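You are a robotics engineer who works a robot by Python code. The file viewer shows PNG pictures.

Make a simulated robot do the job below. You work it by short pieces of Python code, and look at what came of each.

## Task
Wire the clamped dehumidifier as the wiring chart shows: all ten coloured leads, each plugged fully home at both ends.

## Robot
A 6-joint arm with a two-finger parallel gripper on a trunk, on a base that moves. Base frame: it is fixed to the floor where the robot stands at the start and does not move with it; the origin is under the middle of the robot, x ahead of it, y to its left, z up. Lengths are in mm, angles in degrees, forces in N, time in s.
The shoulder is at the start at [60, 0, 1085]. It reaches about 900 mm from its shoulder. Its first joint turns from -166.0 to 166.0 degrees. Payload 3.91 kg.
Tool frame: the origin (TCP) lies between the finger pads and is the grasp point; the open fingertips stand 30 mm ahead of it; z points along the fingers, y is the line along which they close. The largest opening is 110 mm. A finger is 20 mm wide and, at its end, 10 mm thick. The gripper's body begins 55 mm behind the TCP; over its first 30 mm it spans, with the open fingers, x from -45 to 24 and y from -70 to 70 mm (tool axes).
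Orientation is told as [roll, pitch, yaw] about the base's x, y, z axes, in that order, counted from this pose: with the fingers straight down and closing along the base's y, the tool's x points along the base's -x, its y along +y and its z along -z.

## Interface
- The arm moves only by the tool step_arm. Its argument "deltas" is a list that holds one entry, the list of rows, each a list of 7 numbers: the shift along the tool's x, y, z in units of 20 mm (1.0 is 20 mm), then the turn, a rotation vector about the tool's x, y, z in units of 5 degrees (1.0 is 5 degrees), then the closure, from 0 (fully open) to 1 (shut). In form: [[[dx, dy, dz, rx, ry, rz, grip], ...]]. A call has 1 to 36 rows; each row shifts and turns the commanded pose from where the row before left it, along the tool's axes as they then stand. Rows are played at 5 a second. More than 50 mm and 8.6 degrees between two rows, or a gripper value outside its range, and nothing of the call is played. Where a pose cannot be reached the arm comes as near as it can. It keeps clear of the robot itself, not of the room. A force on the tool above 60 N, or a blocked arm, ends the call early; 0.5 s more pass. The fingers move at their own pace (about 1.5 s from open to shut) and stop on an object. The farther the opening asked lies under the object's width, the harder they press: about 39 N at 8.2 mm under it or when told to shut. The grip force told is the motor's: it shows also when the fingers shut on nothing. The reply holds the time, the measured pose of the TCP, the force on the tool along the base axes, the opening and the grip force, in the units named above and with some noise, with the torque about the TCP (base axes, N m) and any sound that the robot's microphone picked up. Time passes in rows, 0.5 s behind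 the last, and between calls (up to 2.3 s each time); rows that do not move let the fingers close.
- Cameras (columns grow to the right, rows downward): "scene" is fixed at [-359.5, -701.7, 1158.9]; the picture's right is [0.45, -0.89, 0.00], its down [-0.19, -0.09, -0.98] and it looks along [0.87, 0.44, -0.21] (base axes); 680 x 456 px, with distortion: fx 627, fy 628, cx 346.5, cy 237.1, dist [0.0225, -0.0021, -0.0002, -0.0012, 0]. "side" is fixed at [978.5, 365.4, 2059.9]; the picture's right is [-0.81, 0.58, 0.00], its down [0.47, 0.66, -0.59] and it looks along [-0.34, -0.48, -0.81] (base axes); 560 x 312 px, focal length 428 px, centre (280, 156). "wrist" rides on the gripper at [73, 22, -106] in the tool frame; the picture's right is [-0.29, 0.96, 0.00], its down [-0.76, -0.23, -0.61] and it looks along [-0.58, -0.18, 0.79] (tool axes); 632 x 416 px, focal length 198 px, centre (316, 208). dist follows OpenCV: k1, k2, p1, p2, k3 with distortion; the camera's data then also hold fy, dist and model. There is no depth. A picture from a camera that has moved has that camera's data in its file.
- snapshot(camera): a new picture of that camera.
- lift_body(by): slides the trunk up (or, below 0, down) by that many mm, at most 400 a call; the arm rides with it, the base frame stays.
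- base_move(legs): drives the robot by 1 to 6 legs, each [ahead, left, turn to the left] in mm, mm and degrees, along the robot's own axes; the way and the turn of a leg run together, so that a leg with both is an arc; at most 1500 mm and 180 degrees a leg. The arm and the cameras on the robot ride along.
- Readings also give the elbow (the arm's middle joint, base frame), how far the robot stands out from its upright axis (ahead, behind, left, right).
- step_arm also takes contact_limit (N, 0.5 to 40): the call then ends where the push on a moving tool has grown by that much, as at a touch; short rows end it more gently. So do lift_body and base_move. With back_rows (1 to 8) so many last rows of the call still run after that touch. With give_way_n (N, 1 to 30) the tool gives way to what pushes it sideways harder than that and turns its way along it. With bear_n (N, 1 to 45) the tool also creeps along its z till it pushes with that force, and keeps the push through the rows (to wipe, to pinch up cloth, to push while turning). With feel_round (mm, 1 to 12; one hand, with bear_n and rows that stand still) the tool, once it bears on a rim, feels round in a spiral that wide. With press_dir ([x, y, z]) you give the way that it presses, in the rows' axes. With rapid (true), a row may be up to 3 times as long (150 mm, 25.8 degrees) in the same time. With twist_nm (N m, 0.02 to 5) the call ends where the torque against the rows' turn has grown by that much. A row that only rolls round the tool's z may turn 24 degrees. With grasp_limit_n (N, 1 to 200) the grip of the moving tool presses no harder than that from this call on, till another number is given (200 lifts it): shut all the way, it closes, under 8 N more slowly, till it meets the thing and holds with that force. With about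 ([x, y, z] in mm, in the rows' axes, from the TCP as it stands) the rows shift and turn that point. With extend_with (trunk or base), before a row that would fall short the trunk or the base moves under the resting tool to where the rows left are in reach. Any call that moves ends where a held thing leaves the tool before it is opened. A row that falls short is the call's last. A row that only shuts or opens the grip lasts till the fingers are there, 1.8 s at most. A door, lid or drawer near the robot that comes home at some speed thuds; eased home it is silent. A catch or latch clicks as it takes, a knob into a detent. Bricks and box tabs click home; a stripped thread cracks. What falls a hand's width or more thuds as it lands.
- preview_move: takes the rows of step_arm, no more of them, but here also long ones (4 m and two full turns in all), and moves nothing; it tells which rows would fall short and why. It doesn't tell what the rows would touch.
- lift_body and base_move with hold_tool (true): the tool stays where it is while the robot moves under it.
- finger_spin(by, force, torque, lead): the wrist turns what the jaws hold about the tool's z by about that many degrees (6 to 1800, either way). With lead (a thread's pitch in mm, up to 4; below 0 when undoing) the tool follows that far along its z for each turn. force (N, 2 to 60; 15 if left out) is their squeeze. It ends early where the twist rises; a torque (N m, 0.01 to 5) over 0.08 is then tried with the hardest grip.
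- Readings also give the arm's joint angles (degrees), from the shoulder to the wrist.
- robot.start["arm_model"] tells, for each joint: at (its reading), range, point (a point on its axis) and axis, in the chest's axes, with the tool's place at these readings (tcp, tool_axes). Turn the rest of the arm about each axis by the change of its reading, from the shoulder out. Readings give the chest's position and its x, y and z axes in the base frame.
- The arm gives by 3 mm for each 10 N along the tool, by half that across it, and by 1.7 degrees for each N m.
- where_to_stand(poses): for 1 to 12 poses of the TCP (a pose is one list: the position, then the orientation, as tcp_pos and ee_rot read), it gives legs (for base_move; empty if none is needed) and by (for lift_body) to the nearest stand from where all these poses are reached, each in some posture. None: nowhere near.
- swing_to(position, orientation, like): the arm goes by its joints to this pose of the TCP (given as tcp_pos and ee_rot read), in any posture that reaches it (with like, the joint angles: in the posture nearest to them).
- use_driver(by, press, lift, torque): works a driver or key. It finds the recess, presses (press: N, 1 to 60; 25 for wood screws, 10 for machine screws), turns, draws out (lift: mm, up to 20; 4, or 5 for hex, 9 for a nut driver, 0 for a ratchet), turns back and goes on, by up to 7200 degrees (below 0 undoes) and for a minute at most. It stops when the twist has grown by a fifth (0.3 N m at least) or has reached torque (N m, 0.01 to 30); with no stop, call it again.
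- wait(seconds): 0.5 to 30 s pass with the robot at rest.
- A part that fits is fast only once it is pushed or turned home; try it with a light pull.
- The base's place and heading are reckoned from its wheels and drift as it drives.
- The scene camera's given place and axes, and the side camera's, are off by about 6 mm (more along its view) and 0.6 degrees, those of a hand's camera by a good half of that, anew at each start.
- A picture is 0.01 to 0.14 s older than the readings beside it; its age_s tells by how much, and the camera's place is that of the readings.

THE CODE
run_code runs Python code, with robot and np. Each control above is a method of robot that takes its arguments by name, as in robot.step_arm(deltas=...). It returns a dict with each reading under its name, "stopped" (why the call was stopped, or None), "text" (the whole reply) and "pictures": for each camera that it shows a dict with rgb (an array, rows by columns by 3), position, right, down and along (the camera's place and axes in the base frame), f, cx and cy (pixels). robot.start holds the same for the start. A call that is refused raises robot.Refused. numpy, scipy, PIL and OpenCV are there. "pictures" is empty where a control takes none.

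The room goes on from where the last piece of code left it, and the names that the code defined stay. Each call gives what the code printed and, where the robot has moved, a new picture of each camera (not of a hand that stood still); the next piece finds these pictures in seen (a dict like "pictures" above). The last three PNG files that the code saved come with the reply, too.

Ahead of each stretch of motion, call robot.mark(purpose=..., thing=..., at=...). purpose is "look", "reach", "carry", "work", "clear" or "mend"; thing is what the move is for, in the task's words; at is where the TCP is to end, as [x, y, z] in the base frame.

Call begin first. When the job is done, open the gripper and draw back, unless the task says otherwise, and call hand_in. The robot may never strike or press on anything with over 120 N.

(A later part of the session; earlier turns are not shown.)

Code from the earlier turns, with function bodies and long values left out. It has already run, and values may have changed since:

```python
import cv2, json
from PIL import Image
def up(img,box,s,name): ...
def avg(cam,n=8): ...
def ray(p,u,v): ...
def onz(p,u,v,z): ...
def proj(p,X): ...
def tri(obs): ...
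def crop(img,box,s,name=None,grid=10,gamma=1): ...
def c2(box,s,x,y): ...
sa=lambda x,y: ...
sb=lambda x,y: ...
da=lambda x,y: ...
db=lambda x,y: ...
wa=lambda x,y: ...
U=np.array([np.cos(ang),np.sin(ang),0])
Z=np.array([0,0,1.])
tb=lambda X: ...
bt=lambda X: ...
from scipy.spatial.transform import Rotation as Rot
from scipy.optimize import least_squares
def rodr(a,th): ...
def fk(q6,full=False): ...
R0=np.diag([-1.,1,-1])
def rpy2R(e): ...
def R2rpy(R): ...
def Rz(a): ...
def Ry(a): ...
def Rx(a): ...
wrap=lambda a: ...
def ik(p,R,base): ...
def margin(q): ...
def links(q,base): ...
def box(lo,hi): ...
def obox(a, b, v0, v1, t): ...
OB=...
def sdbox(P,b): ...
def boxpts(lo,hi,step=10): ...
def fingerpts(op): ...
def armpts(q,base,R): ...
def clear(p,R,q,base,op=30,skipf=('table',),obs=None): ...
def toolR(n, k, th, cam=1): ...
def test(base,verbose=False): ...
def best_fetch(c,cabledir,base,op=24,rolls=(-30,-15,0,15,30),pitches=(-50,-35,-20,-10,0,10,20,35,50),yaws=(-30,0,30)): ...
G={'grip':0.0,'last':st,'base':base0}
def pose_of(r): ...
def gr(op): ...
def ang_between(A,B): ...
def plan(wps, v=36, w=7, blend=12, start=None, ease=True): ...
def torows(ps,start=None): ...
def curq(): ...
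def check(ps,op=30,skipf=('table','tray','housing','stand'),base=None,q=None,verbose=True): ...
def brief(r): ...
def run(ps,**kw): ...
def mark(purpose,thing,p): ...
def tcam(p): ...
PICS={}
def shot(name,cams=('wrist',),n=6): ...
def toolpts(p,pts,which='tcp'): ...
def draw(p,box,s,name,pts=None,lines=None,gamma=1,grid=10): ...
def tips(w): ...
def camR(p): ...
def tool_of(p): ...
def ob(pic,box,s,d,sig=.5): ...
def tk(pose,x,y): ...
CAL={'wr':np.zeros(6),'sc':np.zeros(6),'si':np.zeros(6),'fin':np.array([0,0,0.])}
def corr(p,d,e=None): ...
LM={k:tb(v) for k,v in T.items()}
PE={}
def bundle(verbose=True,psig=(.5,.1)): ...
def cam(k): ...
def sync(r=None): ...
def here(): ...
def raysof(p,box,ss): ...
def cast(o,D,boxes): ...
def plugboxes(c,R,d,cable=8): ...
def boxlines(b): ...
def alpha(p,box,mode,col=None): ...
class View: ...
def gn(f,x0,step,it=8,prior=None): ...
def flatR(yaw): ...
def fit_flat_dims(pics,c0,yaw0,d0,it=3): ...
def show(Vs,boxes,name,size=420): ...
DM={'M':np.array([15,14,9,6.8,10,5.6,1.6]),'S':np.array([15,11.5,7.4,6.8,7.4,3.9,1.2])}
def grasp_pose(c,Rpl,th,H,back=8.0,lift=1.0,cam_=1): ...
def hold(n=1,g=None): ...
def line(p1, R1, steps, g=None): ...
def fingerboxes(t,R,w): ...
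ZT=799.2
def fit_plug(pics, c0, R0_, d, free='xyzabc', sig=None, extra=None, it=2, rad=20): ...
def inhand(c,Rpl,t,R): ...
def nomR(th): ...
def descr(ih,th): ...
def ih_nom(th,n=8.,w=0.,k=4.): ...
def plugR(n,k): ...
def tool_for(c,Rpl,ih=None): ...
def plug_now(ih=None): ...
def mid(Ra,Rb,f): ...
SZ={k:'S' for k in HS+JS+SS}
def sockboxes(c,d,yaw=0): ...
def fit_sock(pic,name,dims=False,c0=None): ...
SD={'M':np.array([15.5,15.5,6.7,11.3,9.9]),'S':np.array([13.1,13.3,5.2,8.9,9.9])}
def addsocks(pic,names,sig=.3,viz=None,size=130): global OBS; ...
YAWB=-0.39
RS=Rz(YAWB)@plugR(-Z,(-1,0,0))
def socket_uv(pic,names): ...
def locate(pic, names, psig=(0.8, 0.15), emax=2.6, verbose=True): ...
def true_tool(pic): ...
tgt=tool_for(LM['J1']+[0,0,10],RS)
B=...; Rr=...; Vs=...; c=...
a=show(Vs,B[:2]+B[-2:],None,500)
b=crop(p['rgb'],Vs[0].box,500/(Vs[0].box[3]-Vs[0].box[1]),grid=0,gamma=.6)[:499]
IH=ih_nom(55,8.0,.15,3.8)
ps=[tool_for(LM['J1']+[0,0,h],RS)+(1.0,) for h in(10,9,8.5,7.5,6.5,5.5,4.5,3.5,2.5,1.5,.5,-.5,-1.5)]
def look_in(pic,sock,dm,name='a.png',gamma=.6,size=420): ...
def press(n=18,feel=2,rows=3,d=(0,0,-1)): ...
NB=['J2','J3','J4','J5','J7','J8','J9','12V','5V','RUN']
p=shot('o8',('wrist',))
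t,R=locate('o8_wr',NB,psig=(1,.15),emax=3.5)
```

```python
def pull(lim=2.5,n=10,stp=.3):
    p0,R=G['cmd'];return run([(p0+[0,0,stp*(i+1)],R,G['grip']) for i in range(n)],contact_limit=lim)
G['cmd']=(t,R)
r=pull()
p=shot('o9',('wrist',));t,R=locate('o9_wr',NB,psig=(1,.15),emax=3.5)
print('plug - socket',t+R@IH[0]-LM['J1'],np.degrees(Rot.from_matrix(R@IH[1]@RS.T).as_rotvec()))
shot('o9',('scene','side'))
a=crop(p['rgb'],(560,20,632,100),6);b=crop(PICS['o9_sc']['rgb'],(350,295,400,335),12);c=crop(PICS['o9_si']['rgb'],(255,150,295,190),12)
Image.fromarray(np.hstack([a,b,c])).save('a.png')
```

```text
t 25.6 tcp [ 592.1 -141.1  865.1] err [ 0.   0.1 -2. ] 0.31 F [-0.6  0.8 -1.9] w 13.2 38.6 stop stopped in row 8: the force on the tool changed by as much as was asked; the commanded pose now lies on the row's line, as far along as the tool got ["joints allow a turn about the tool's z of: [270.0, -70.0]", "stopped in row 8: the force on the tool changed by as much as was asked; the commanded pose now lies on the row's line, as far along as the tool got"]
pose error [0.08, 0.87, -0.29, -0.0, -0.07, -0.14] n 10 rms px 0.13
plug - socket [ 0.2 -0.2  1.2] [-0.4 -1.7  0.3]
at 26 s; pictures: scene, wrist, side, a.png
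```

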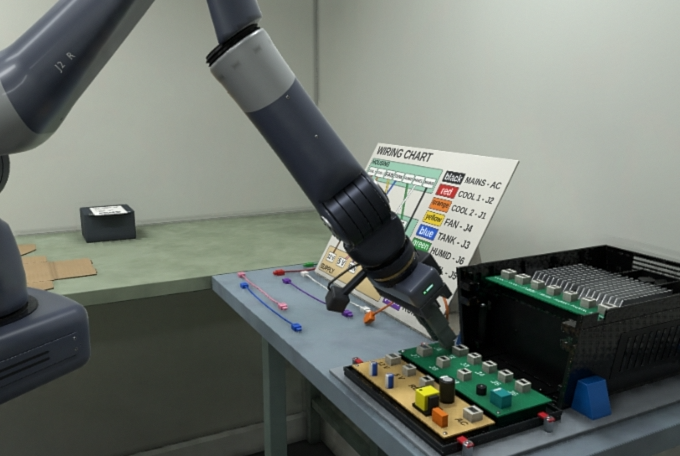

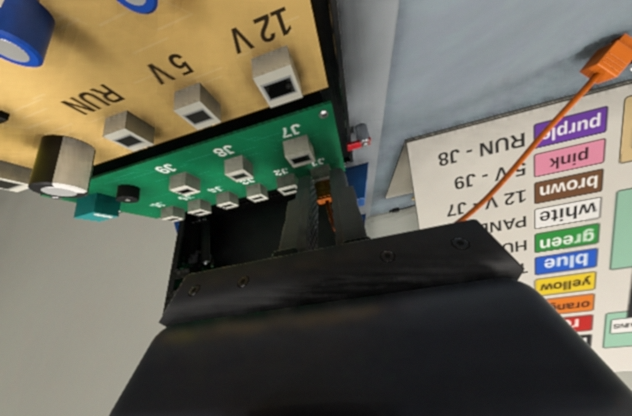

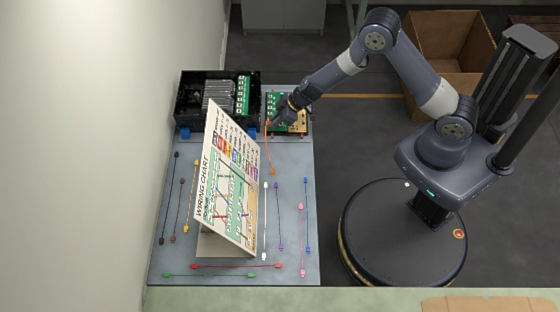

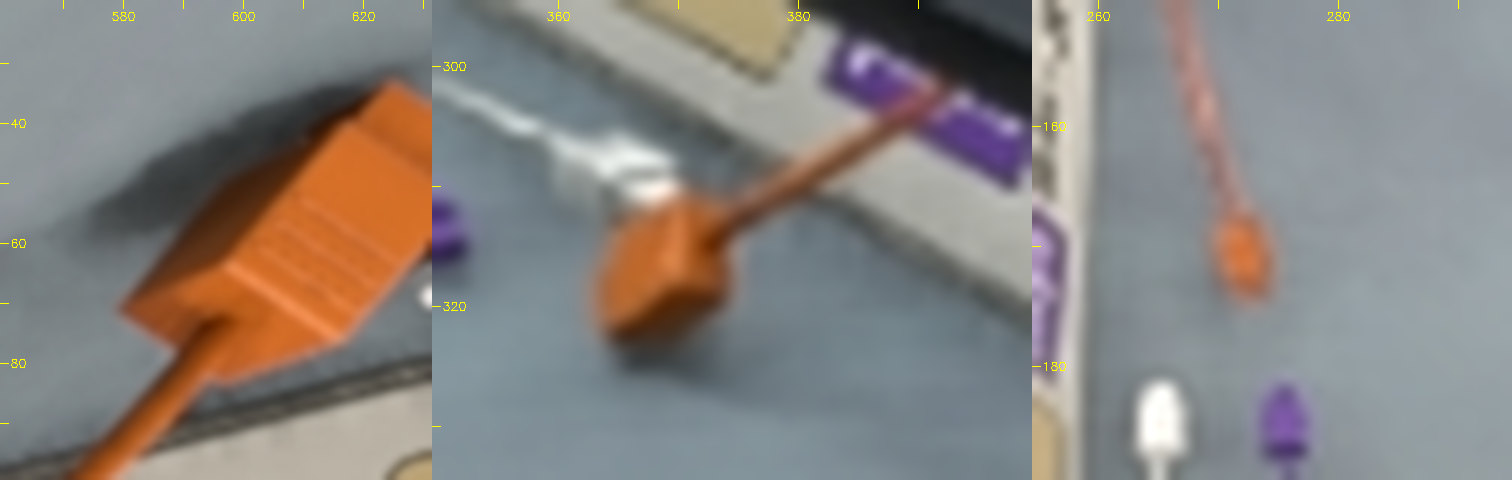

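```python
G['cmd']=(t,R)
p1=t-38*R[:,2]+np.array([-8,0,0])
mark('clear','orange lead',p1)
ps=[(t,R,gr(21))]+plan([(p1,R,gr(24))],v=16);ps=[ps[0]]+[(a,b,gr(22)) for a,b,c in ps[1:]]
r=run(ps)
p=shot('o10',('wrist','scene','side'));t,R=locate('o10_wr',NB,psig=(1,.15),emax=3.5)
a=crop(p['rgb'],(280,110,360,190),6,gamma=.7);b=crop(PICS['o10_sc']['rgb'],(420,315,480,363),10);Image.fromarray(np.hstack([a,b])).save('a.png')
a=crop(p['rgb'],(490,20,590,100),6);b=crop(PICS['o10_sc']['rgb'],(350,295,400,335),12);c=crop(PICS['o10_si']['rgb'],(255,150,295,190),12)
Image.fromarray(np.hstack([a,b,c])).save('b.png')
```

```text
t 27.4 tcp [ 562.6 -140.6  896. ] err [1.2 0.3 1.3] 0.25 F [ 0.7  1.4 -0.5] w 21.2 0.1 stop None ["joints allow a turn about the tool's z of: [270.0, -70.0]"]
pose error [0.07, -0.89, 0.44, -0.04, -0.03, -0.12] n 10 rms px 0.07
at 27 s; pictures: scene, wrist, side, a.png, b.png
```

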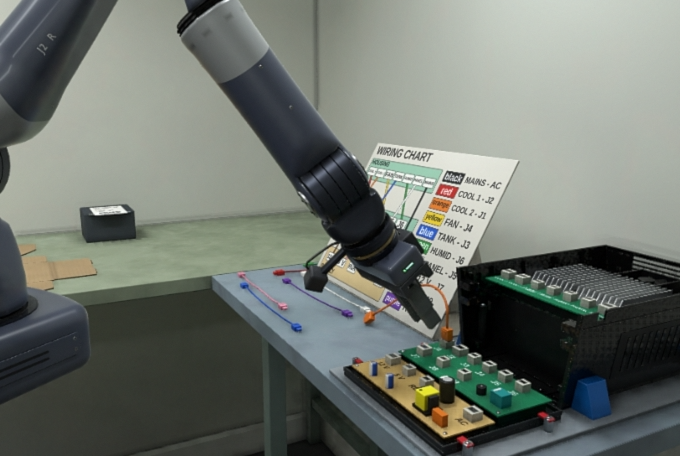

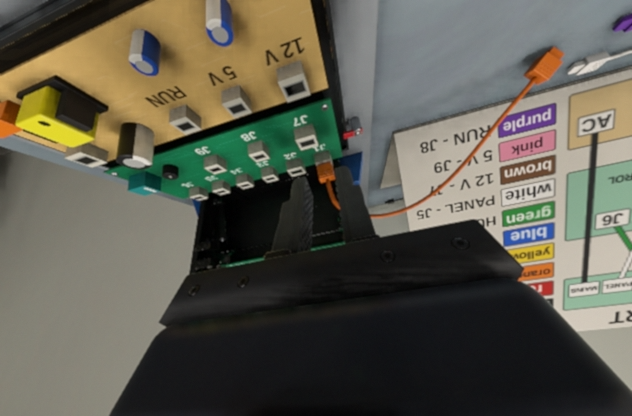

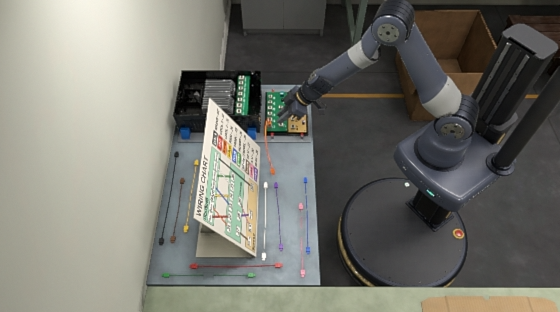

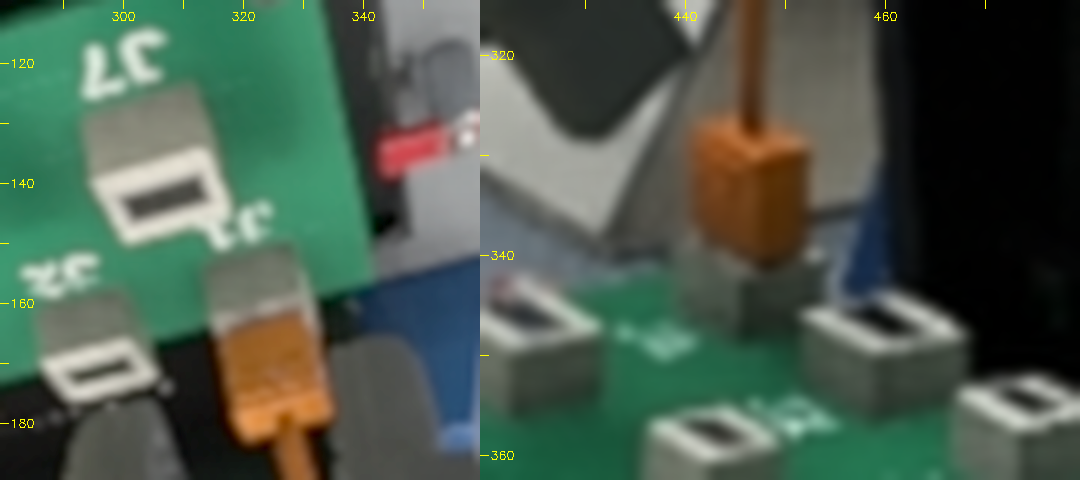

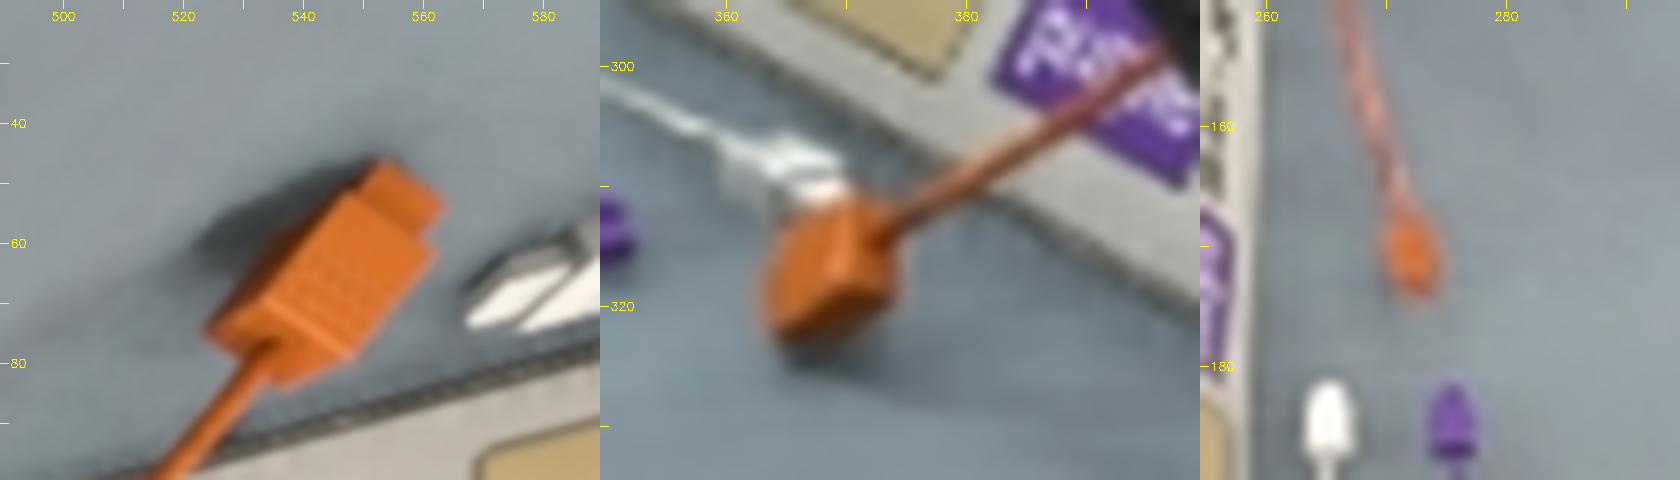

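```python
c,Rr,e,Vs,B=fit_plug(['o10_wr','o10_sc'],LM['J1']+[0,0,.5],RS,DM['M'],free='xyz',extra=sockboxes(LM['J1'],SD['M']));print('seat',np.round(c-LM['J1'],2).tolist(),e);a=show(Vs,B[:2],None,380)
def pick(pic,box,s,x,y): return (cam(pic),)+c2(box,s,x,y)
back,e1=tri([pick('o10_wr',(490,20),6,272,343),pick('o10_sc',(350,295),12,875-600,243)]);cb,e2=tri([pick('o10_wr',(490,20),6,415,180),pick('o10_si',(255,150),12,1421-1200,297)]);print(back,e1,cb,e2)
def init_R(n,roll):
    n=np.array(n,float);n/=np.linalg.norm(n);k=Z-n*n[2];k/=np.linalg.norm(k);return plugR(n,k)@Rx(roll)
def fit_free(pics,back,n,d,rolls=(-60,0,60),**kw):
    out=[]
    for ro in rolls:
        R0_=init_R(n,ro);o=fit_plug(pics,back+R0_[:,0]*d[0],R0_,d,sig=[4,4,4,40,15,15],it=3,**kw);out.append(o)
    o=min(out,key=lambda o:o[2]);c,R=o[:2];print('errs',[round(x[2],2) for x in out]);pdesc(c,R);return o
def pdesc(c,R):
    n=R[:,0];B=init_R(n,0);M=B.T@R
    print('shoulder',np.round(c,2).tolist(),'heading',round(np.degrees(np.arctan2(n[1],n[0])),1),'dip',round(np.degrees(np.arcsin(-n[2])),1),'roll',round(np.degrees(np.arctan2(M[2,1],M[1,1])),1),'k',np.round(R[:,2],2).tolist())
cB,RB,e,Vs,B=fit_free(['o10_wr','o10_sc'],back,cb-back,DM['M'],rolls=(-50,50));b=show(Vs,B[:2],None,380)
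Image.fromarray(np.hstack([a,b])).save('a.png')
```

```text
seat [-0.37, -0.14, 1.12] 1.71532179465389
[604.9  40.4 815.4] [0.3, 0.3] [598.4  55.9 803.2] [1.1, 1.1]
errs [np.float64(2.28), np.float64(3.22)]
shoulder [601.92, 51.54, 805.44] heading 102.5 dip 41.3 roll -61.0 k [-0.92, 0.12, 0.36]
at 27 s; pictures: a.png
```

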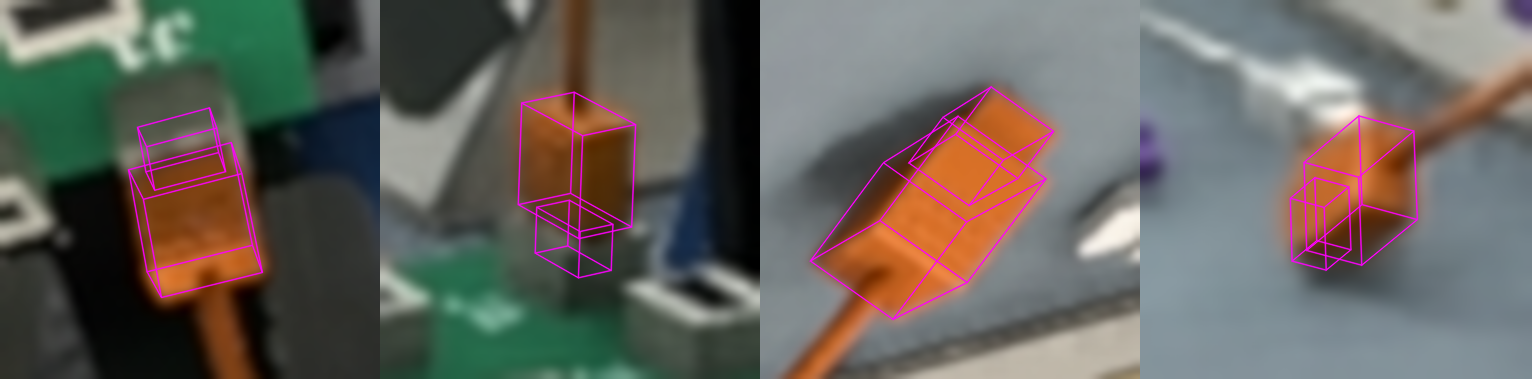

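```python
def corner(d,nm):
    L,W,H,l,w,h,r=d
    if nm=='back': return np.array([-L,0,0.])
    a,b,c=nm;sw={'+':1,'-':-1}
    return np.array([{'r':-L,'f':0,'n':l}[a],sw[b]*(w if a=='n' else W)/2,sw[c]*(h if a=='n' else H)/2])
def pnp(obs,c0,R0_,d):
    def f(x):
        R=R0_@Rot.from_rotvec(x[3:]).as_matrix();return np.concatenate([proj(o[0],c0+x[:3]+R@corner(d,nm))[0]-o[1:] for nm,o in obs])
    s=least_squares(f,np.zeros(6));print('rms',np.sqrt(np.mean(s.fun**2)));return c0+s.x[:3],R0_@Rot.from_rotvec(s.x[3:]).as_matrix()
w_=lambda x,y:pick('o10_wr',(490,20),6,x,y)
for sg in('+-','-+'):
    a_,b_=sg
    c,Rr=pnp([('r'+a_+'+',w_(262,298)),('r'+b_+'+',w_(350,358)),('f'+a_+'+',w_(350,193)),('f'+b_+'+',w_(437,255)),('r'+a_+'-',w_(203,330)),('r'+b_+'-',w_(283,390)),('n'+a_+'+',w_(385,155)),('n'+b_+'+',w_(446,203)),('back',pick('o10_sc',(350,295),12,275,243))],cB,RB,DM['M']);pdesc(c,Rr)
    if sg=='+-': cB1,RB1=c,Rr
cB,RB,e,Vs,B=fit_plug(['o10_wr','o10_sc'],cB1,RB1,DM['M']);pdesc(cB,RB);print(e);show(Vs,B[:2],'a.png',400)
```

```text
rms 0.34375919193015947
shoulder [603.44, 53.53, 804.58] heading 106.6 dip 39.5 roll -58.3 k [-0.91, 0.08, 0.4]
rms 0.6194054608781887
shoulder [594.8, 43.78, 811.49] heading -173.6 dip 2.0 roll 103.8 k [-0.1, 0.97, -0.24]
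shoulder [601.93, 51.55, 805.41] heading 102.7 dip 41.3 roll -60.9 k [-0.92, 0.12, 0.37]
2.2820055163031685
at 27 s; pictures: a.png
```

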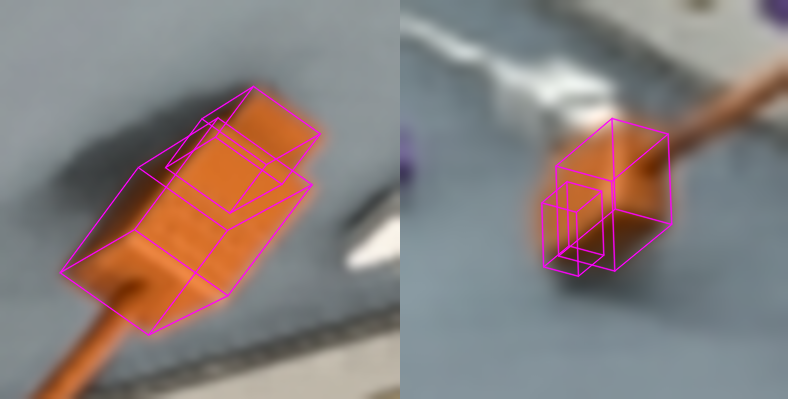

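```python
p=cam('o10_wr');I=p['rgb'].astype(float)
m=(I[...,0]>1.7*I[...,1])&(I[...,1]>1.3*I[...,2])&(I[...,0]>70);m[:,:326]=0;m[:,533:]=0;m[:78]=0;m[240:]=0;m[:184,:345]=0
A0=LM['J1']+[0,0,16.1];B0=cB-15*RB[:,0];d=B0-A0;d[2]=0;d/=np.linalg.norm(d);nn=np.cross(d,Z)
Pc=[]
for v_,u_ in zip(*np.nonzero(m)):
    o,D=ray(p,u_,v_);X=o+D*((A0-o)@nn)/(D@nn);Pc.append([(X-A0)@d,X[2]-A0[2]])
Pc=np.array(Pc);print(len(Pc),'B',(B0-A0)@d,B0[2]-A0[2],'top',Pc[:,1].max(),Pc[Pc[:,1].argmax()])
from scipy.optimize import minimize
def elastica(Lc,Lg,mp,floor=None,mu=0.,N=30,th0=None):
    # planar rod clamped upright; Lg=(EI/w)^(1/3); mp: plug weight in mm of cable; floor: height of the support under the nose tip
    ds=Lc/N;EI=Lg**3
    def geo(th):
        x=np.r_[0,np.cumsum(np.sin(th))*ds];z=np.r_[0,np.cumsum(np.cos(th))*ds];return x,z
    def E(th,fx=0):
        x,z=geo(th);t=np.r_[0,th];k=np.diff(t);e=.5*EI*np.sum(k**2/np.r_[ds/2,np.full(N-1,ds)])+ds*np.sum((z[1:]+z[:-1])/2)+mp*(z[-1]+9*np.cos(th[-1]))
        if floor is not None:
            zt=min(z[-1]+21.8*np.cos(th[-1])-4*abs(np.sin(th[-1])),z[-1]+15*np.cos(th[-1])-6*abs(np.sin(th[-1])))
            e+=200*min(0,zt-floor)**2+fx*(x[-1]+20*np.sin(th[-1]))
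        return e/1e3
    th=np.pi*.8*np.tanh(np.linspace(.05,2,N)) if th0 is None else th0
    s=minimize(E,th,args=(mu,),method='BFGS');x,z=geo(s.x);return x,z,s.x
import matplotlib
```

```text
508 B 182.2022627921467 -37.60713171537657 top 46.69920477926996 [47.  46.7]
Traceback (most recent call last):
  File "code29", line 23, in <module>
    import matplotlib
ModuleNotFoundError: No module named 'matplotlib'
at 27 s; pictures: none, as the robot has not moved
```

```python
from scipy.spatial import cKDTree
def plot(curves,pts=None,name='a.png',s=3,org=(60,240),size=(640,800)):
    im=np.full(size+(3,),255,np.uint8);f=lambda P:np.c_[org[0]+P[:,0]*s,org[1]-P[:,1]*s].astype(np.int32)
    for g in range(-200,300,20):
        cv2.line(im,(org[0]+g*s,0),(org[0]+g*s,size[0]),(230,230,230));cv2.line(im,(0,org[1]-g*s),(size[1],org[1]-g*s),(230,230,230))
    if pts is not None:
        for q in f(pts): cv2.circle(im,tuple(map(int,q)),1,(255,150,0),-1)
    for i,c in enumerate(curves): cv2.polylines(im,[f(c)],False,[(0,0,0),(255,0,0),(0,0,255),(0,150,0),(150,0,150),(0,150,150)][i%6],1,cv2.LINE_AA)
    Image.fromarray(im).save(name)
Lc=235;res=[]
for Lg in(45,55,65,75):
  for mp in(50,120,250):
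    for fx in(-20,0,20):
        x,z,th=elastica(Lc,Lg,mp,ZT-A0[2],fx,N=20);P=np.c_[np.interp(np.linspace(0,20,300),np.arange(21),x),np.interp(np.linspace(0,20,300),np.arange(21),z)]
        e=np.sqrt(np.mean(cKDTree(P).query(Pc)[0]**2));res.append((round(e+abs(x[-1]-182.2)/3+abs(np.degrees(th[-1])-90-41)/3,2),Lg,mp,fx,round(x[-1]),round(np.degrees(th[-1])-90),round(z.max()),P))
res.sort(key=lambda r:r[0]);[print(r[:-1]) for r in res[:8]]
plot([r[-1] for r in res[:3]],Pc,size=(420,700))
```

```text
(np.float64(21.1), 75, 50, 20, 196, 20, 35)
(np.float64(23.36), 75, 50, 0, 198, 18, 33)
(np.float64(24.1), 75, 120, 20, 196, 16, 34)
(np.float64(24.25), 75, 250, 20, 196, 16, 34)
(np.float64(25.06), 75, 50, -20, 200, 17, 32)
(np.float64(25.06), 75, 120, 0, 198, 16, 33)
(np.float64(25.18), 75, 250, 0, 198, 16, 33)
(np.float64(25.94), 75, 120, -20, 200, 16, 32)
at 27 s; pictures: a.png
```

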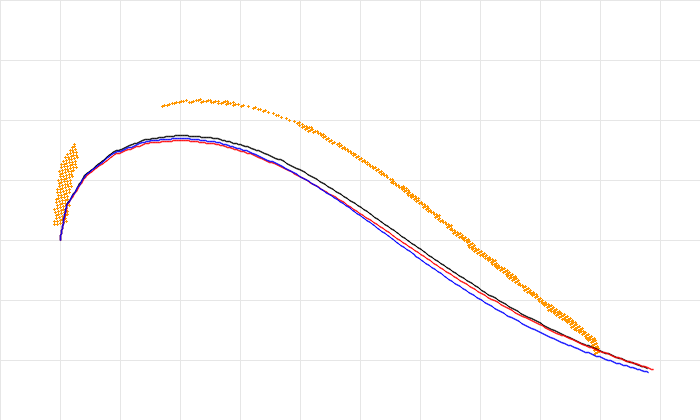

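```python
res=[]
for Lg in(85,95,105,115,125,140):
  for mp in(30,80,160,300):
    for fr in(0,.3,.6):
        fx=fr*(mp+40)
        x,z,th=elastica(Lc,Lg,mp,ZT-A0[2],fx,N=20);P=np.c_[np.interp(np.linspace(0,20,300),np.arange(21),x),np.interp(np.linspace(0,20,300),np.arange(21),z)]
        e=np.sqrt(np.mean(cKDTree(P).query(Pc)[0]**2));res.append((round(float(e+abs(x[-1]-182.2)/3+abs(np.degrees(th[-1])-90-41)/3),2),Lg,mp,fr,round(x[-1]),round(np.degrees(th[-1])-90),round(z.max()),P))
res.sort(key=lambda r:r[0]);[print(r[:-1]) for r in res[:12]]
plot([r[-1] for r in res[:3]],Pc,size=(420,700))
for r_ in res[:6]:
    x,z,th=elastica(Lc,r_[1],r_[2],None,N=20);print('free',r_[1:3],round(x[-1]),round(z[-1]),round(np.degrees(th[-1])-90),round(z.max()))
```

```text
(3.35, 85, 160, 0.3, 183, 39, 45)
(4.16, 105, 300, 0, 184, 41, 44)
(4.22, 85, 30, 0.6, 185, 40, 44)
(5.2, 105, 160, 0, 183, 43, 45)
(5.22, 95, 30, 0.3, 184, 43, 45)
(5.43, 95, 30, 0, 186, 40, 43)
(5.47, 95, 80, 0.3, 182, 44, 47)
(5.67, 95, 80, 0, 187, 39, 43)
(5.76, 85, 80, 0.3, 187, 36, 43)
(5.79, 105, 80, 0, 183, 44, 46)
(6.15, 95, 160, 0, 188, 37, 42)
(6.2, 115, 300, 0, 181, 45, 47)
free (85, 160) 91 -149 86 22
free (105, 300) 104 -135 85 26
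free (85, 30) 134 -114 72 30
free (105, 160) 130 -110 76 32
free (95, 30) 163 -76 58 37
free (95, 30) 163 -76 58 37
at 27 s; pictures: a.png
```

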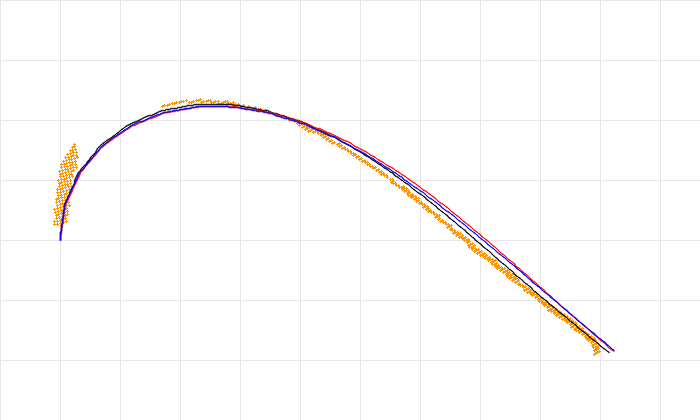

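```python
def grasp2(c,n,k,th,back=8.5,koff=3.5,cam_=1):
    R=toolR(n,k,th,cam_);C1=c-back*n-koff*k;return C1+10*cam_*R[:,0]-30*R[:,2],R
nB=RB[:,0];eB=-RB[:,1];print(nB,eB)
for cam_ in(1,-1):
  for th in(45,55,65):
    for rho in(0,8,14):
        e=rodr(nB,np.radians(-rho))@eB
        pp,R=grasp2(cB,nB,e,th,8.5,3,cam_);qs=ik(pp,R,G['base'])
        if qs: print(cam_,th,rho,'y',np.round(R[:,1],2).tolist(),'z',np.round(R[:,2],2).tolist(),qs[0],round(margin(qs[0])),clear(pp,R,qs[0],G['base'],18,skipf=()), 'fingers z',round((fingerpts(18)@R.T+pp)[:,2].min()-ZT,1))
for cam_ in(1,-1):
  for kk in((0,1,0),(0,-1,0)):
    pp,R=grasp2(LM['COOL2']+[0,0,1],-Z,np.array(kk,float),55,8.5,3,cam_);qs=ik(pp,R,G['base'])
    print(cam_,kk,[(q,round(margin(q))) for q in qs],clear(pp,R,qs[0],G['base'],9,skipf=('housing',)) if qs else None)
```

```text
[-0.2  0.7 -0.7] [0.3 0.7 0.7]
1 45 0 y [0.92, -0.12, -0.37] z [-0.36, 0.04, -0.93] [34.8 77.  37.9  2.8 86.4 97.5] 29 (np.float64(-2.359961012058398), 'body-chart') fingers z 2.9
1 45 8 y [0.96, -0.03, -0.27] z [-0.27, 0.04, -0.96] [34.6 72.4 46.5  2.4 76.8 91.9] 38 (np.float64(-2.4153125327384535), 'body-chart') fingers z 4.6
1 45 14 y [0.98, 0.04, -0.2] z [-0.2, 0.04, -0.98] [34.6 69.4 52.3  2.5 69.7 87.5] 45 (np.float64(0.9265419069117224), 'body-chart') fingers z 5.9
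1 55 0 y [0.92, -0.12, -0.37] z [-0.33, 0.22, -0.92] [38.4 76.2 39.9 11.5 84.6 93.3] 30 (np.float64(-2.4992951974488333), 'body-chart') fingers z 2.9
1 55 8 y [0.96, -0.03, -0.27] z [-0.26, 0.21, -0.94] [38.4 72.5 46.9 11.6 76.9 86.1] 38 (np.float64(-2.444281139250156), 'body-chart') fingers z 4.6
1 55 14 y [0.98, 0.04, -0.2] z [-0.2, 0.21, -0.96] [38.5 70.  51.6 12.2 71.2 80.5] 44 (np.float64(-2.1592209902425905), 'body-chart') fingers z 5.9
1 65 0 y [0.92, -0.12, -0.37] z [-0.3, 0.38, -0.88] [42.1 76.2 41.6 20.3 83.7 88.7] 31 (np.float64(-2.289040481513904), 'body-chart') fingers z 2.9
1 65 8 y [0.96, -0.03, -0.27] z [-0.24, 0.38, -0.89] [42.1 73.4 46.7 20.7 78.1 80.5] 37 (np.float64(-2.371924576645889), 'body-chart') fingers z 4.6
1 65 14 y [0.98, 0.04, -0.2] z [-0.2, 0.38, -0.9] [42.2 71.6 50.4 21.4 74.  74.1] 41 (np.float64(-2.2775978075680205), 'body-chart') fingers z 5.9
-1 45 0 y [-0.92, 0.12, 0.37] z [-0.36, 0.04, -0.93] [ 34.8  77.   37.9   2.8  86.4 -82.5] 29 (np.float64(-2.2278853651033304), 'body-chart') fingers z 2.9
-1 45 8 y [-0.96, 0.03, 0.27] z [-0.27, 0.04, -0.96] [ 34.6  72.4  46.5   2.4  76.8 -88.1] 38 (np.float64(-2.413461089660765), 'body-chart') fingers z 4.6
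-1 45 14 y [-0.98, -0.04, 0.2] z [-0.2, 0.04, -0.98] [ 34.6  69.4  52.3   2.5  69.7 -92.5] 45 (np.float64(2.0394048949870385), 'body-chart') fingers z 5.9
-1 55 0 y [-0.92, 0.12, 0.37] z [-0.33, 0.22, -0.92] [ 38.4  76.2  39.9  11.5  84.6 -86.7] 30 (np.float64(-2.3254641091723687), 'body-chart') fingers z 2.9
-1 55 8 y [-0.96, 0.03, 0.27] z [-0.26, 0.21, -0.94] [ 38.4  72.5  46.9  11.6  76.9 -93.9] 38 (np.float64(-2.208065750542539), 'body-chart') fingers z 4.6
-1 55 14 y [-0.98, -0.04, 0.2] z [-0.2, 0.21, -0.96] [ 38.5  70.   51.6  12.2  71.2 -99.5] 44 (np.float64(0.0906181202093661), 'body-chart') fingers z 5.9
-1 65 0 y [-0.92, 0.12, 0.37] z [-0.3, 0.38, -0.88] [ 42.1  76.2  41.6  20.3  83.7 -91.3] 31 (np.float64(-2.4023916603882434), 'body-chart') fingers z 2.9
-1 65 8 y [-0.96, 0.03, 0.27] z [-0.24, 0.38, -0.89] [ 42.1  73.4  46.7  20.7  78.1 -99.5] 37 (np.float64(-2.321603877703722), 'body-chart') fingers z 4.6
-1 65 14 y [-0.98, -0.04, 0.2] z [-0.2, 0.38, -0.9] [  42.2   71.6   50.4   21.4   74.  -105.9] 41 (np.float64(-2.4063588581527537), 'body-chart') fingers z 5.9
1 (0, 1, 0) [(array([ 40.7,  77. ,  22. , -35.5,  79.7,  90.9]), 20), (array([ 40.7,  77. ,  22. , 144.5, -79.7, -89.1]), 19)] (np.float64(-1.9210466064960274), 'body-chart')
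1 (0, -1, 0) [] None
-1 (0, 1, 0) [(array([ 40.7,  77. ,  22. , -35.5,  79.7, -89.1]), 20), (array([ 40.7,  77. ,  22. , 144.5, -79.7,  90.9]), 19)] (np.float64(-1.4439030569723597), 'body-chart')
-1 (0, -1, 0) [] None
at 27 s; pictures: none, as the robot has not moved
```

```python
def expm(K):
    return Rot.from_rotvec(K).as_matrix()
def sdgrad(P,b):
    c,h,R=b;q=(P-c)@R;d=np.abs(q)-h;o=np.maximum(d,0);no=np.linalg.norm(o,axis=1);ins=no==0
    g=o/np.maximum(no,1e-9)[:,None];g[ins]=np.eye(3)[d[ins].argmax(1)]
    return no+np.minimum(d.max(1),0),(g*np.sign(q))@R.T
class Rod:
    def __init__(s,L,Lg=95,mp=150,gj=.4,N=20):
        s.L,s.N,s.ds,s.mp=L,N,L/N,mp;s.Kd=Lg**3*np.array([gj,1,1.])/s.ds*np.r_[2,np.ones(N-1),2][:,None];s.k=np.zeros((N+1,3))
    def geo(s,k,cA,RA):
        # frames have x along the cable from A to B; A is a plug pose (shoulder, n/w/k)
        E=expm(k);R=RA@np.diag([-1.,-1,1]);P=[cA-15*RA[:,0]];Rs=[]
        for i in range(s.N+1):
            R=R@E[i];Rs.append(R);P.append(P[-1]+R[:,0]*(s.ds if i<s.N else 15))
        P.append(P[-1]+R[:,0]*5);return np.array(P),np.array(Rs)
    def solve(s,cA,RA,B=None,obs=(),anchor=None):
        def f(x):
            k=x.reshape(-1,3);P,Rs=s.geo(k,cA,RA);F=np.zeros_like(P);w=np.r_[0,np.full(s.N-1,s.ds),s.ds/2+s.mp*.4,s.mp*.6,0]
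            e=.5*np.sum(s.Kd*k*k)+w@(P[:,2]-800);F[:,2]+=w;T=np.zeros(3)
            if B is not None:
                d=P[-2]-B[0];e+=100*d@d;F[-2]+=200*d
                rv=Rot.from_matrix(Rs[-1]@B[1].T).as_rotvec();e+=2e5*rv@rv;T=4e5*rv
            if anchor is not None:
                d=(P[-1]-anchor[0])*[1,1,0];e+=anchor[1]*d@d;F[-1]+=2*anchor[1]*d
            rad=np.r_[np.full(s.N,1.5),4.5,4.5,2.5]
            for b in obs:
                d,g=sdgrad(P,b);pen=np.minimum(d-rad,0);pen[:1]=0;e+=100*pen@pen;F+=200*pen[:,None]*g
            Fs=np.cumsum(F[::-1],0)[::-1];Ms=np.cumsum(np.cross(P,F)[::-1],0)[::-1]
            tau=Ms[1:s.N+2]-np.cross(P[:s.N+1],Fs[1:s.N+2])+T;tl=np.einsum('nij,ni->nj',Rs,tau)
            g=s.Kd*k+tl+.5*np.cross(k,tl)+np.cross(k,np.cross(k,tl))/6
            return e/1e4,g.ravel()/1e4
        r=minimize(f,s.k.ravel(),jac=True,method='L-BFGS-B',options=dict(maxiter=600,maxcor=30));s.k=r.x.reshape(-1,3);s.P,s.Rs=s.geo(s.k,cA,RA);return s.P[-2],s.Rs[-1]
    def bend(s,RA,d,tot=2.3):
        R=RA@np.diag([-1.,-1,1]);ax=R.T@np.cross(Z,[np.cos(np.radians(d)),np.sin(np.radians(d)),0]);w=np.exp(-np.arange(s.N+1)/4.);s.k=ax*(w/w.sum()*tot)[:,None]
def plot3(Ps,name='a.png',s=2.2):
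    ims=[]
    for (i,j,lo,hi) in((0,2,(390,760),(800,1060)),(0,1,(390,-330),(800,-30))):
        im=np.full((int((hi[1]-lo[1])*s),int((hi[0]-lo[0])*s*.8),3),255,np.uint8);f=lambda P:np.c_[(P[:,i]-lo[0])*s*.8,(hi[1]-P[:,j])*s*.8].astype(np.int32)
        for k in('table','tray','housing','hwallL'):
            for l in boxlines(OB[k]): cv2.polylines(im,[f(l)],False,(200,200,200))
        for q in f(np.array([LM[k] for k in SZ])): cv2.circle(im,tuple(map(int,q)),3,(120,120,120),-1)
        for n,P in enumerate(Ps): cv2.polylines(im,[f(P)],False,[(0,0,0),(255,0,0),(0,0,255),(0,150,0),(150,0,150),(0,150,150),(200,150,0)][n%7],1,cv2.LINE_AA)
        ims.append(im[:int(300*s*.8)])
    Image.fromarray(np.hstack(ims)).save(name)
ENV=[OB['table'],box((477,-322,799),(546,-120,821)),box((548,-324,799),(628,-123,827))]
Ps=[]
for gj in(.4,.8):
    rod=Rod(235,95,150,gj);cA=LM['J1']+[0,0,1];rod.bend(RS,170);c0,R0_=rod.solve(cA,RS,obs=ENV);pdesc(c0,R0_);Ps.append(rod.P)
    Rf=RS if (R0_[:,2]@(-U*0+np.array([-1,0,.5])))>0 else RS@Rx(180)
    way=[c0,c0+[10,20,90],np.array([560,-70,930.]),np.array([670,-100,970.]),LM['COOL2']+[0,0,30],LM['COOL2']+[0,0,1]]
    for i in range(5):
        for f in np.linspace(.2,1,5): rod.solve(cA,RS,(way[i]*(1-f)+way[i+1]*f,mid(R0_,Rf,min(1,(i+f)/2))))
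        if i in(2,) and gj==.4: Ps.append(rod.P)
    Ps.append(rod.P);print('twist',np.degrees(rod.k[:,0].sum()))
plot3(Ps)
```

```text
shoulder [433.46, -141.37, 758.87] heading 180.0 dip 58.1 roll 179.6 k [0.85, 0.01, -0.53]
twist -362.0212459598978
shoulder [433.46, -141.37, 758.87] heading 180.0 dip 58.1 roll 179.6 k [0.85, 0.01, -0.53]
twist -309.62627407329154
at 27 s; pictures: a.png
```

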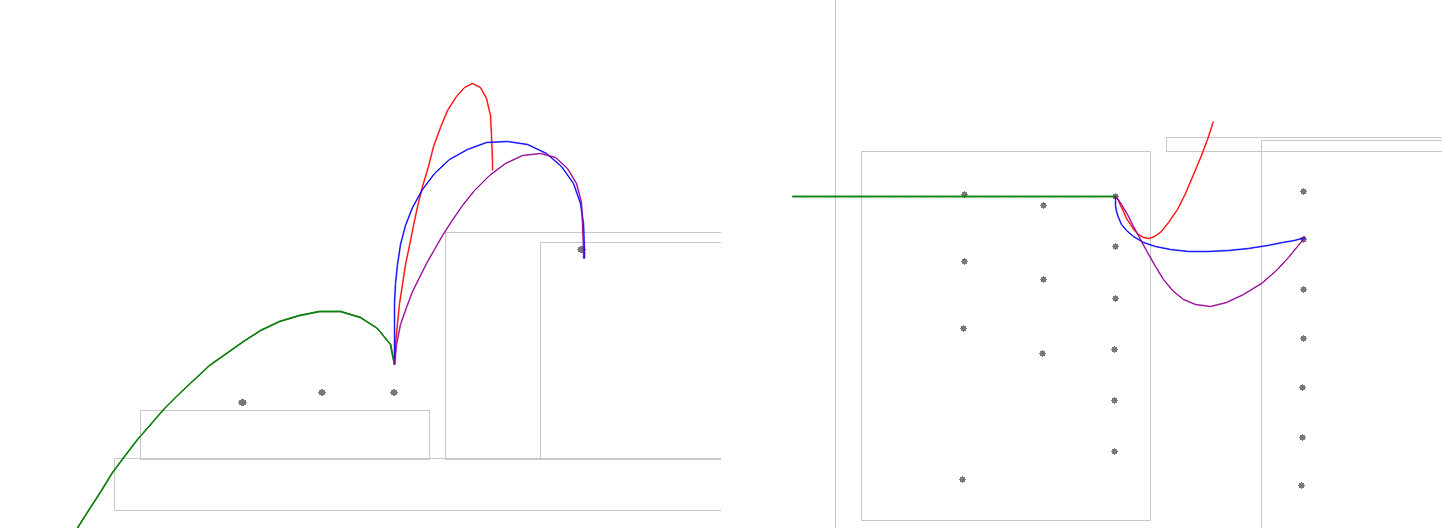

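```python
RV=R0.copy()   # fingers down, camera toward the robot (table frame)
def tipp(x,R): return np.array(x,float)-30*R[:,2],R
G['cmd']=true_tool('o10_wr');Ra=G['cmd'][1]
RV2=Ry(-8)@RV
wps=[tipp((565,-60,880),mid(Ra,RV2,.5)),tipp((600,18,865),RV2),tipp((624,22,848),RV2),tipp((622,20,811),RV2)]
ps1=plan(wps,v=26,w=6,blend=8)
wp2=[tipp((575,12,810),RV2),tipp((535,-5,810),RV2),tipp((505,-30,810),RV2),tipp((480,-60,810),RV2)]
ps2=plan(wp2,v=15,blend=10,start=wps[-1])
print(RV2[:,2])
if check(ps1+ps2,skipf=('stand',)):
    mark('work','orange lead',wp2[-1][0]);r=run(ps1+ps2);p=shot('o11',('wrist','scene','side'))
    crop(PICS['o11_sc']['rgb'],(270,260,500,430),5,'a.png')
```

```text
[ 0.1  0.  -1. ]
rows 26 margin 53 maxjump 26 clear (9.1, 'finger-table', 16) qend [ 48.9  49.6  98.6   4.5  24.2 -17.4]
t 32.9 tcp [475.4 -61.  841.4] err [-0.4 -1.   1.7] 0.3 F [ 0.2 -0.7  0. ] w 21.2 0.1 stop None ["joints allow a turn about the tool's z of: [190.0, -150.0]"]
at 33 s; pictures: scene, wrist, side, a.png
```

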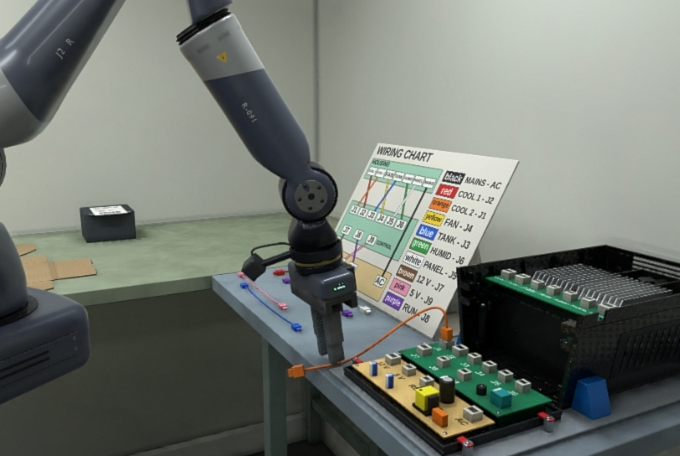

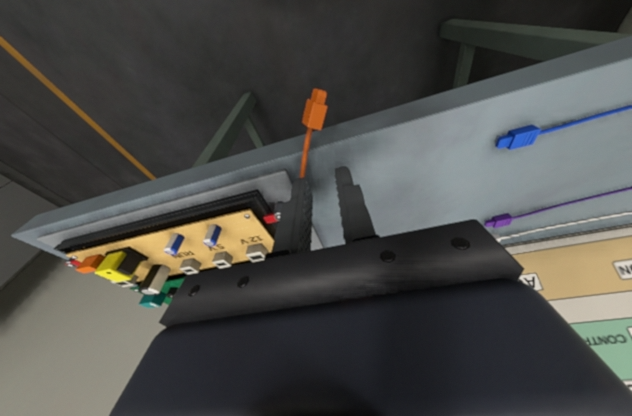

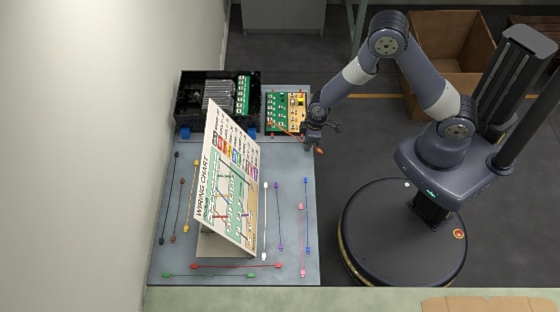

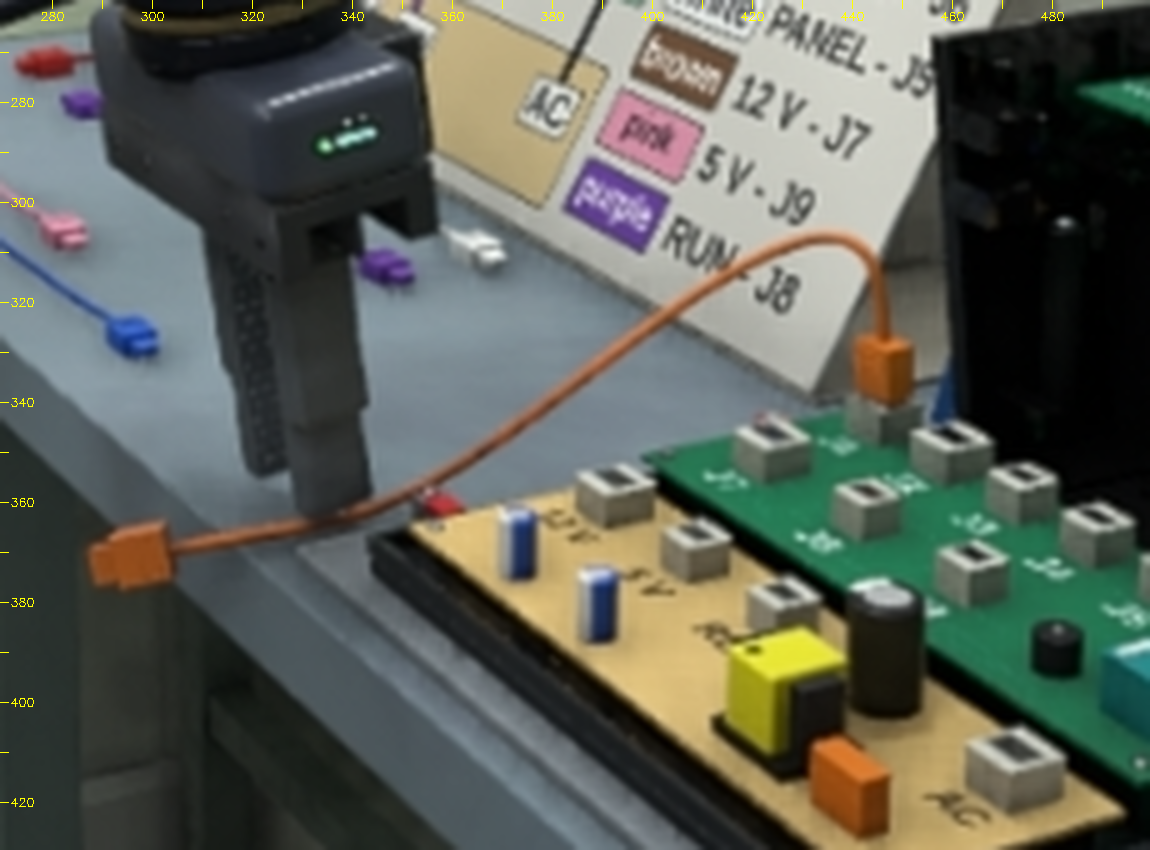

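```python
t,R=locate('o11_wr',['12V','5V','RUN'],psig=(.8,.12),emax=3.5)
back,e1=tri([(cam('o11_wr'),311,128),pick('o11_sc',(270,260),5,170,550)]);tip,e2=tri([(cam('o11_wr'),319.5,90),pick('o11_sc',(270,260),5,90,565)]);print(back,e1,tip,e2)
cB,RB,e,Vs,B=fit_free(['o11_wr','o11_sc'],back,tip-back,DM['M'],rolls=(-40,0,45));show(Vs,B[:2],'a.png',400)
```

```text
pose error [-0.31, -0.41, 0.24, -0.02, -0.0, -0.03] n 2 rms px 0.03
[440.  -57.1 797. ] [0.5, 0.5] [421.1 -45.4 791.8] [0.2, 0.2]
errs [np.float64(1.12), np.float64(1.97), np.float64(1.78)]
shoulder [426.92, -48.92, 793.24] heading 146.8 dip 12.9 roll -74.5 k [-0.58, -0.77, 0.26]
at 33 s; pictures: a.png
```

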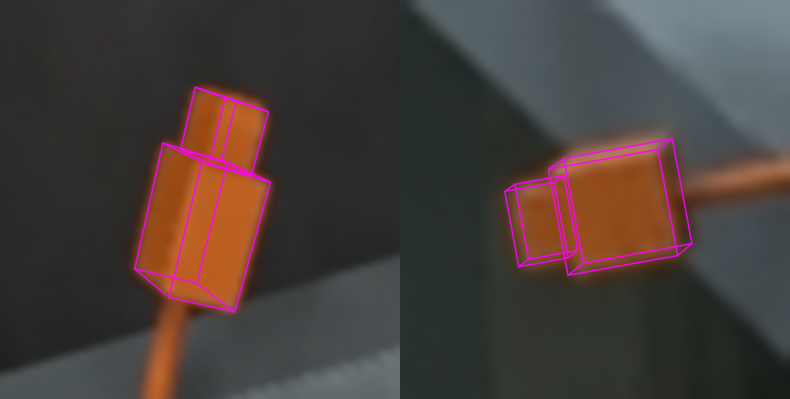

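```python
G['cmd']=(t,R)
Rh=Rz(-28)@Ry(12)@RV
wps=[tipp((480,-54,845),R),tipp((452,-58,862),Rh)]
ps=plan(wps,v=20,w=6,blend=10);print(Rh[:,2])
if check(ps,skipf=('stand',)):
    mark('reach','orange lead',wps[-1][0]);r=run(ps);p=shot('o12',('wrist','scene','side'))
    crop(PICS['o12_sc']['rgb'],(270,260,500,430),4,'a.png')
```

```text
[-0.2  0.1 -1. ]
rows 10 margin 53 maxjump 5 clear (14.9, 'finger-table', 0) qend [50.  47.4 88.2  3.3 56.  11.3]
t 35.8 tcp [457.6 -62.  891.2] err [ 0.1 -1.  -0.1] 0.36 F [-0.6 -0.4 -0.3] w 21.2 0.1 stop None ["joints allow a turn about the tool's z of: [160.0, -180.0]"]
at 36 s; pictures: scene, wrist, side, a.png
```

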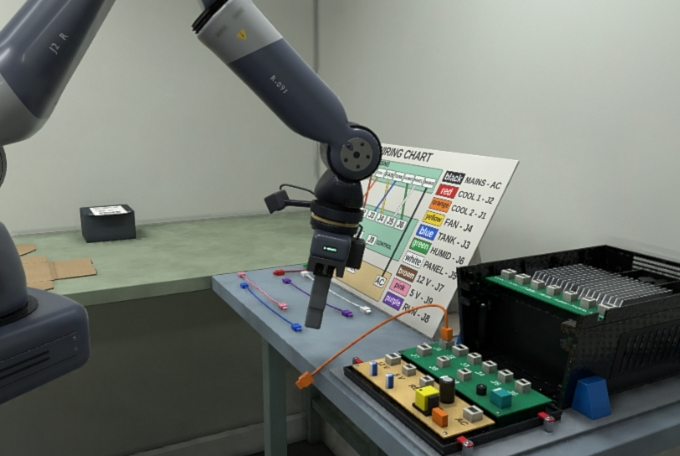

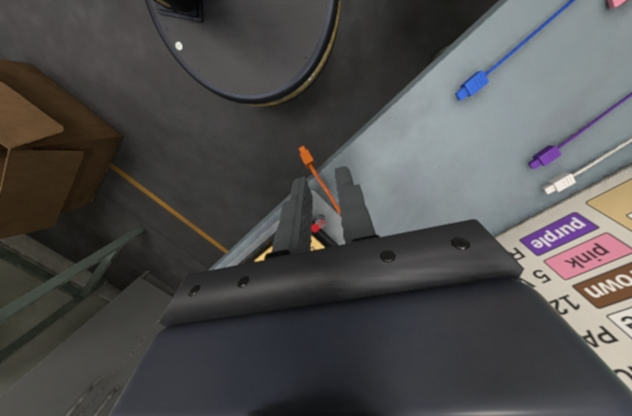

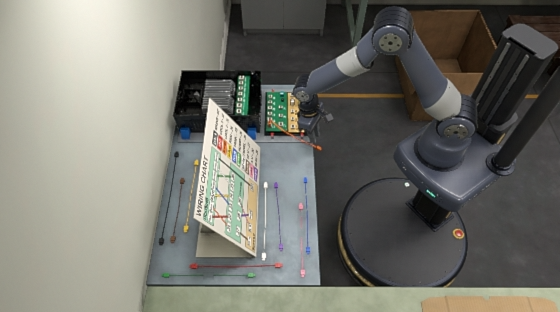

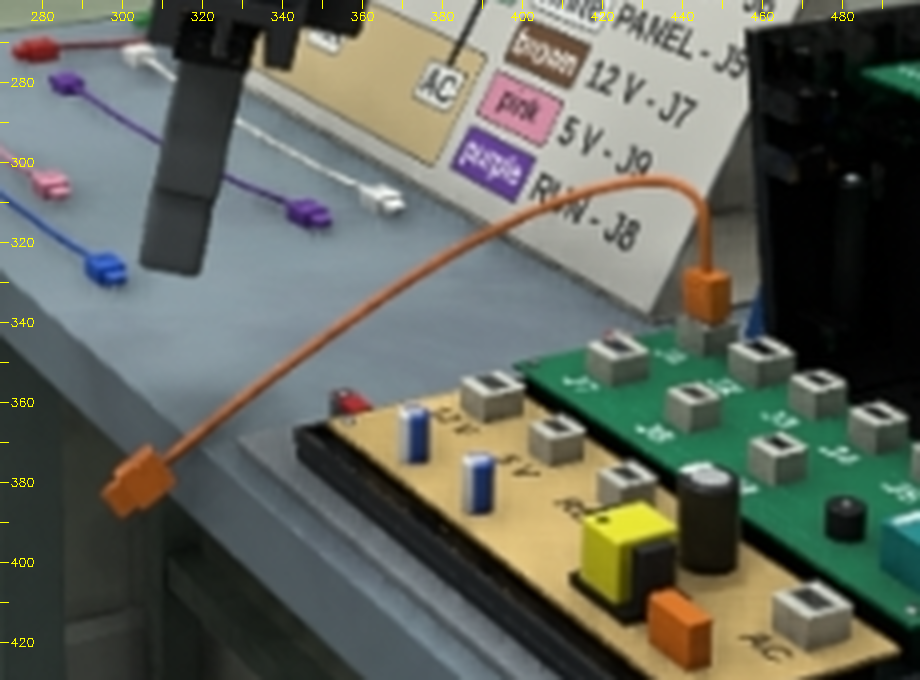

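```python
back,e1=tri([(cam('o12_wr'),310,164),pick('o12_sc',(270,260),4,162,466)]);tip,e2=tri([(cam('o12_wr'),302,147),pick('o12_sc',(270,260),4,110,504)]);print(back,e1,tip,e2)
cB,RB,e,Vs,B=fit_free(['o12_wr','o12_sc'],back,tip-back,DM['M'],rolls=(-60,0,60));a=show(Vs,B[:2],None,350)
b=np.hstack([crop(v.p['rgb'],v.box,350/(v.box[3]-v.box[1]),grid=0)[:349] for v in Vs]);Image.fromarray(np.hstack([a,b])).save('a.png')
```

```text
[441.9 -71.4 792.6] [0.5, 0.5] [423.9 -67.4 781.3] [1.0, 1.0]
errs [np.float64(1.12), np.float64(2.26), np.float64(1.23)]
shoulder [429.63, -69.86, 784.74] heading 172.4 dip 33.0 roll -69.0 k [-0.32, -0.9, 0.3]
at 36 s; pictures: a.png
```

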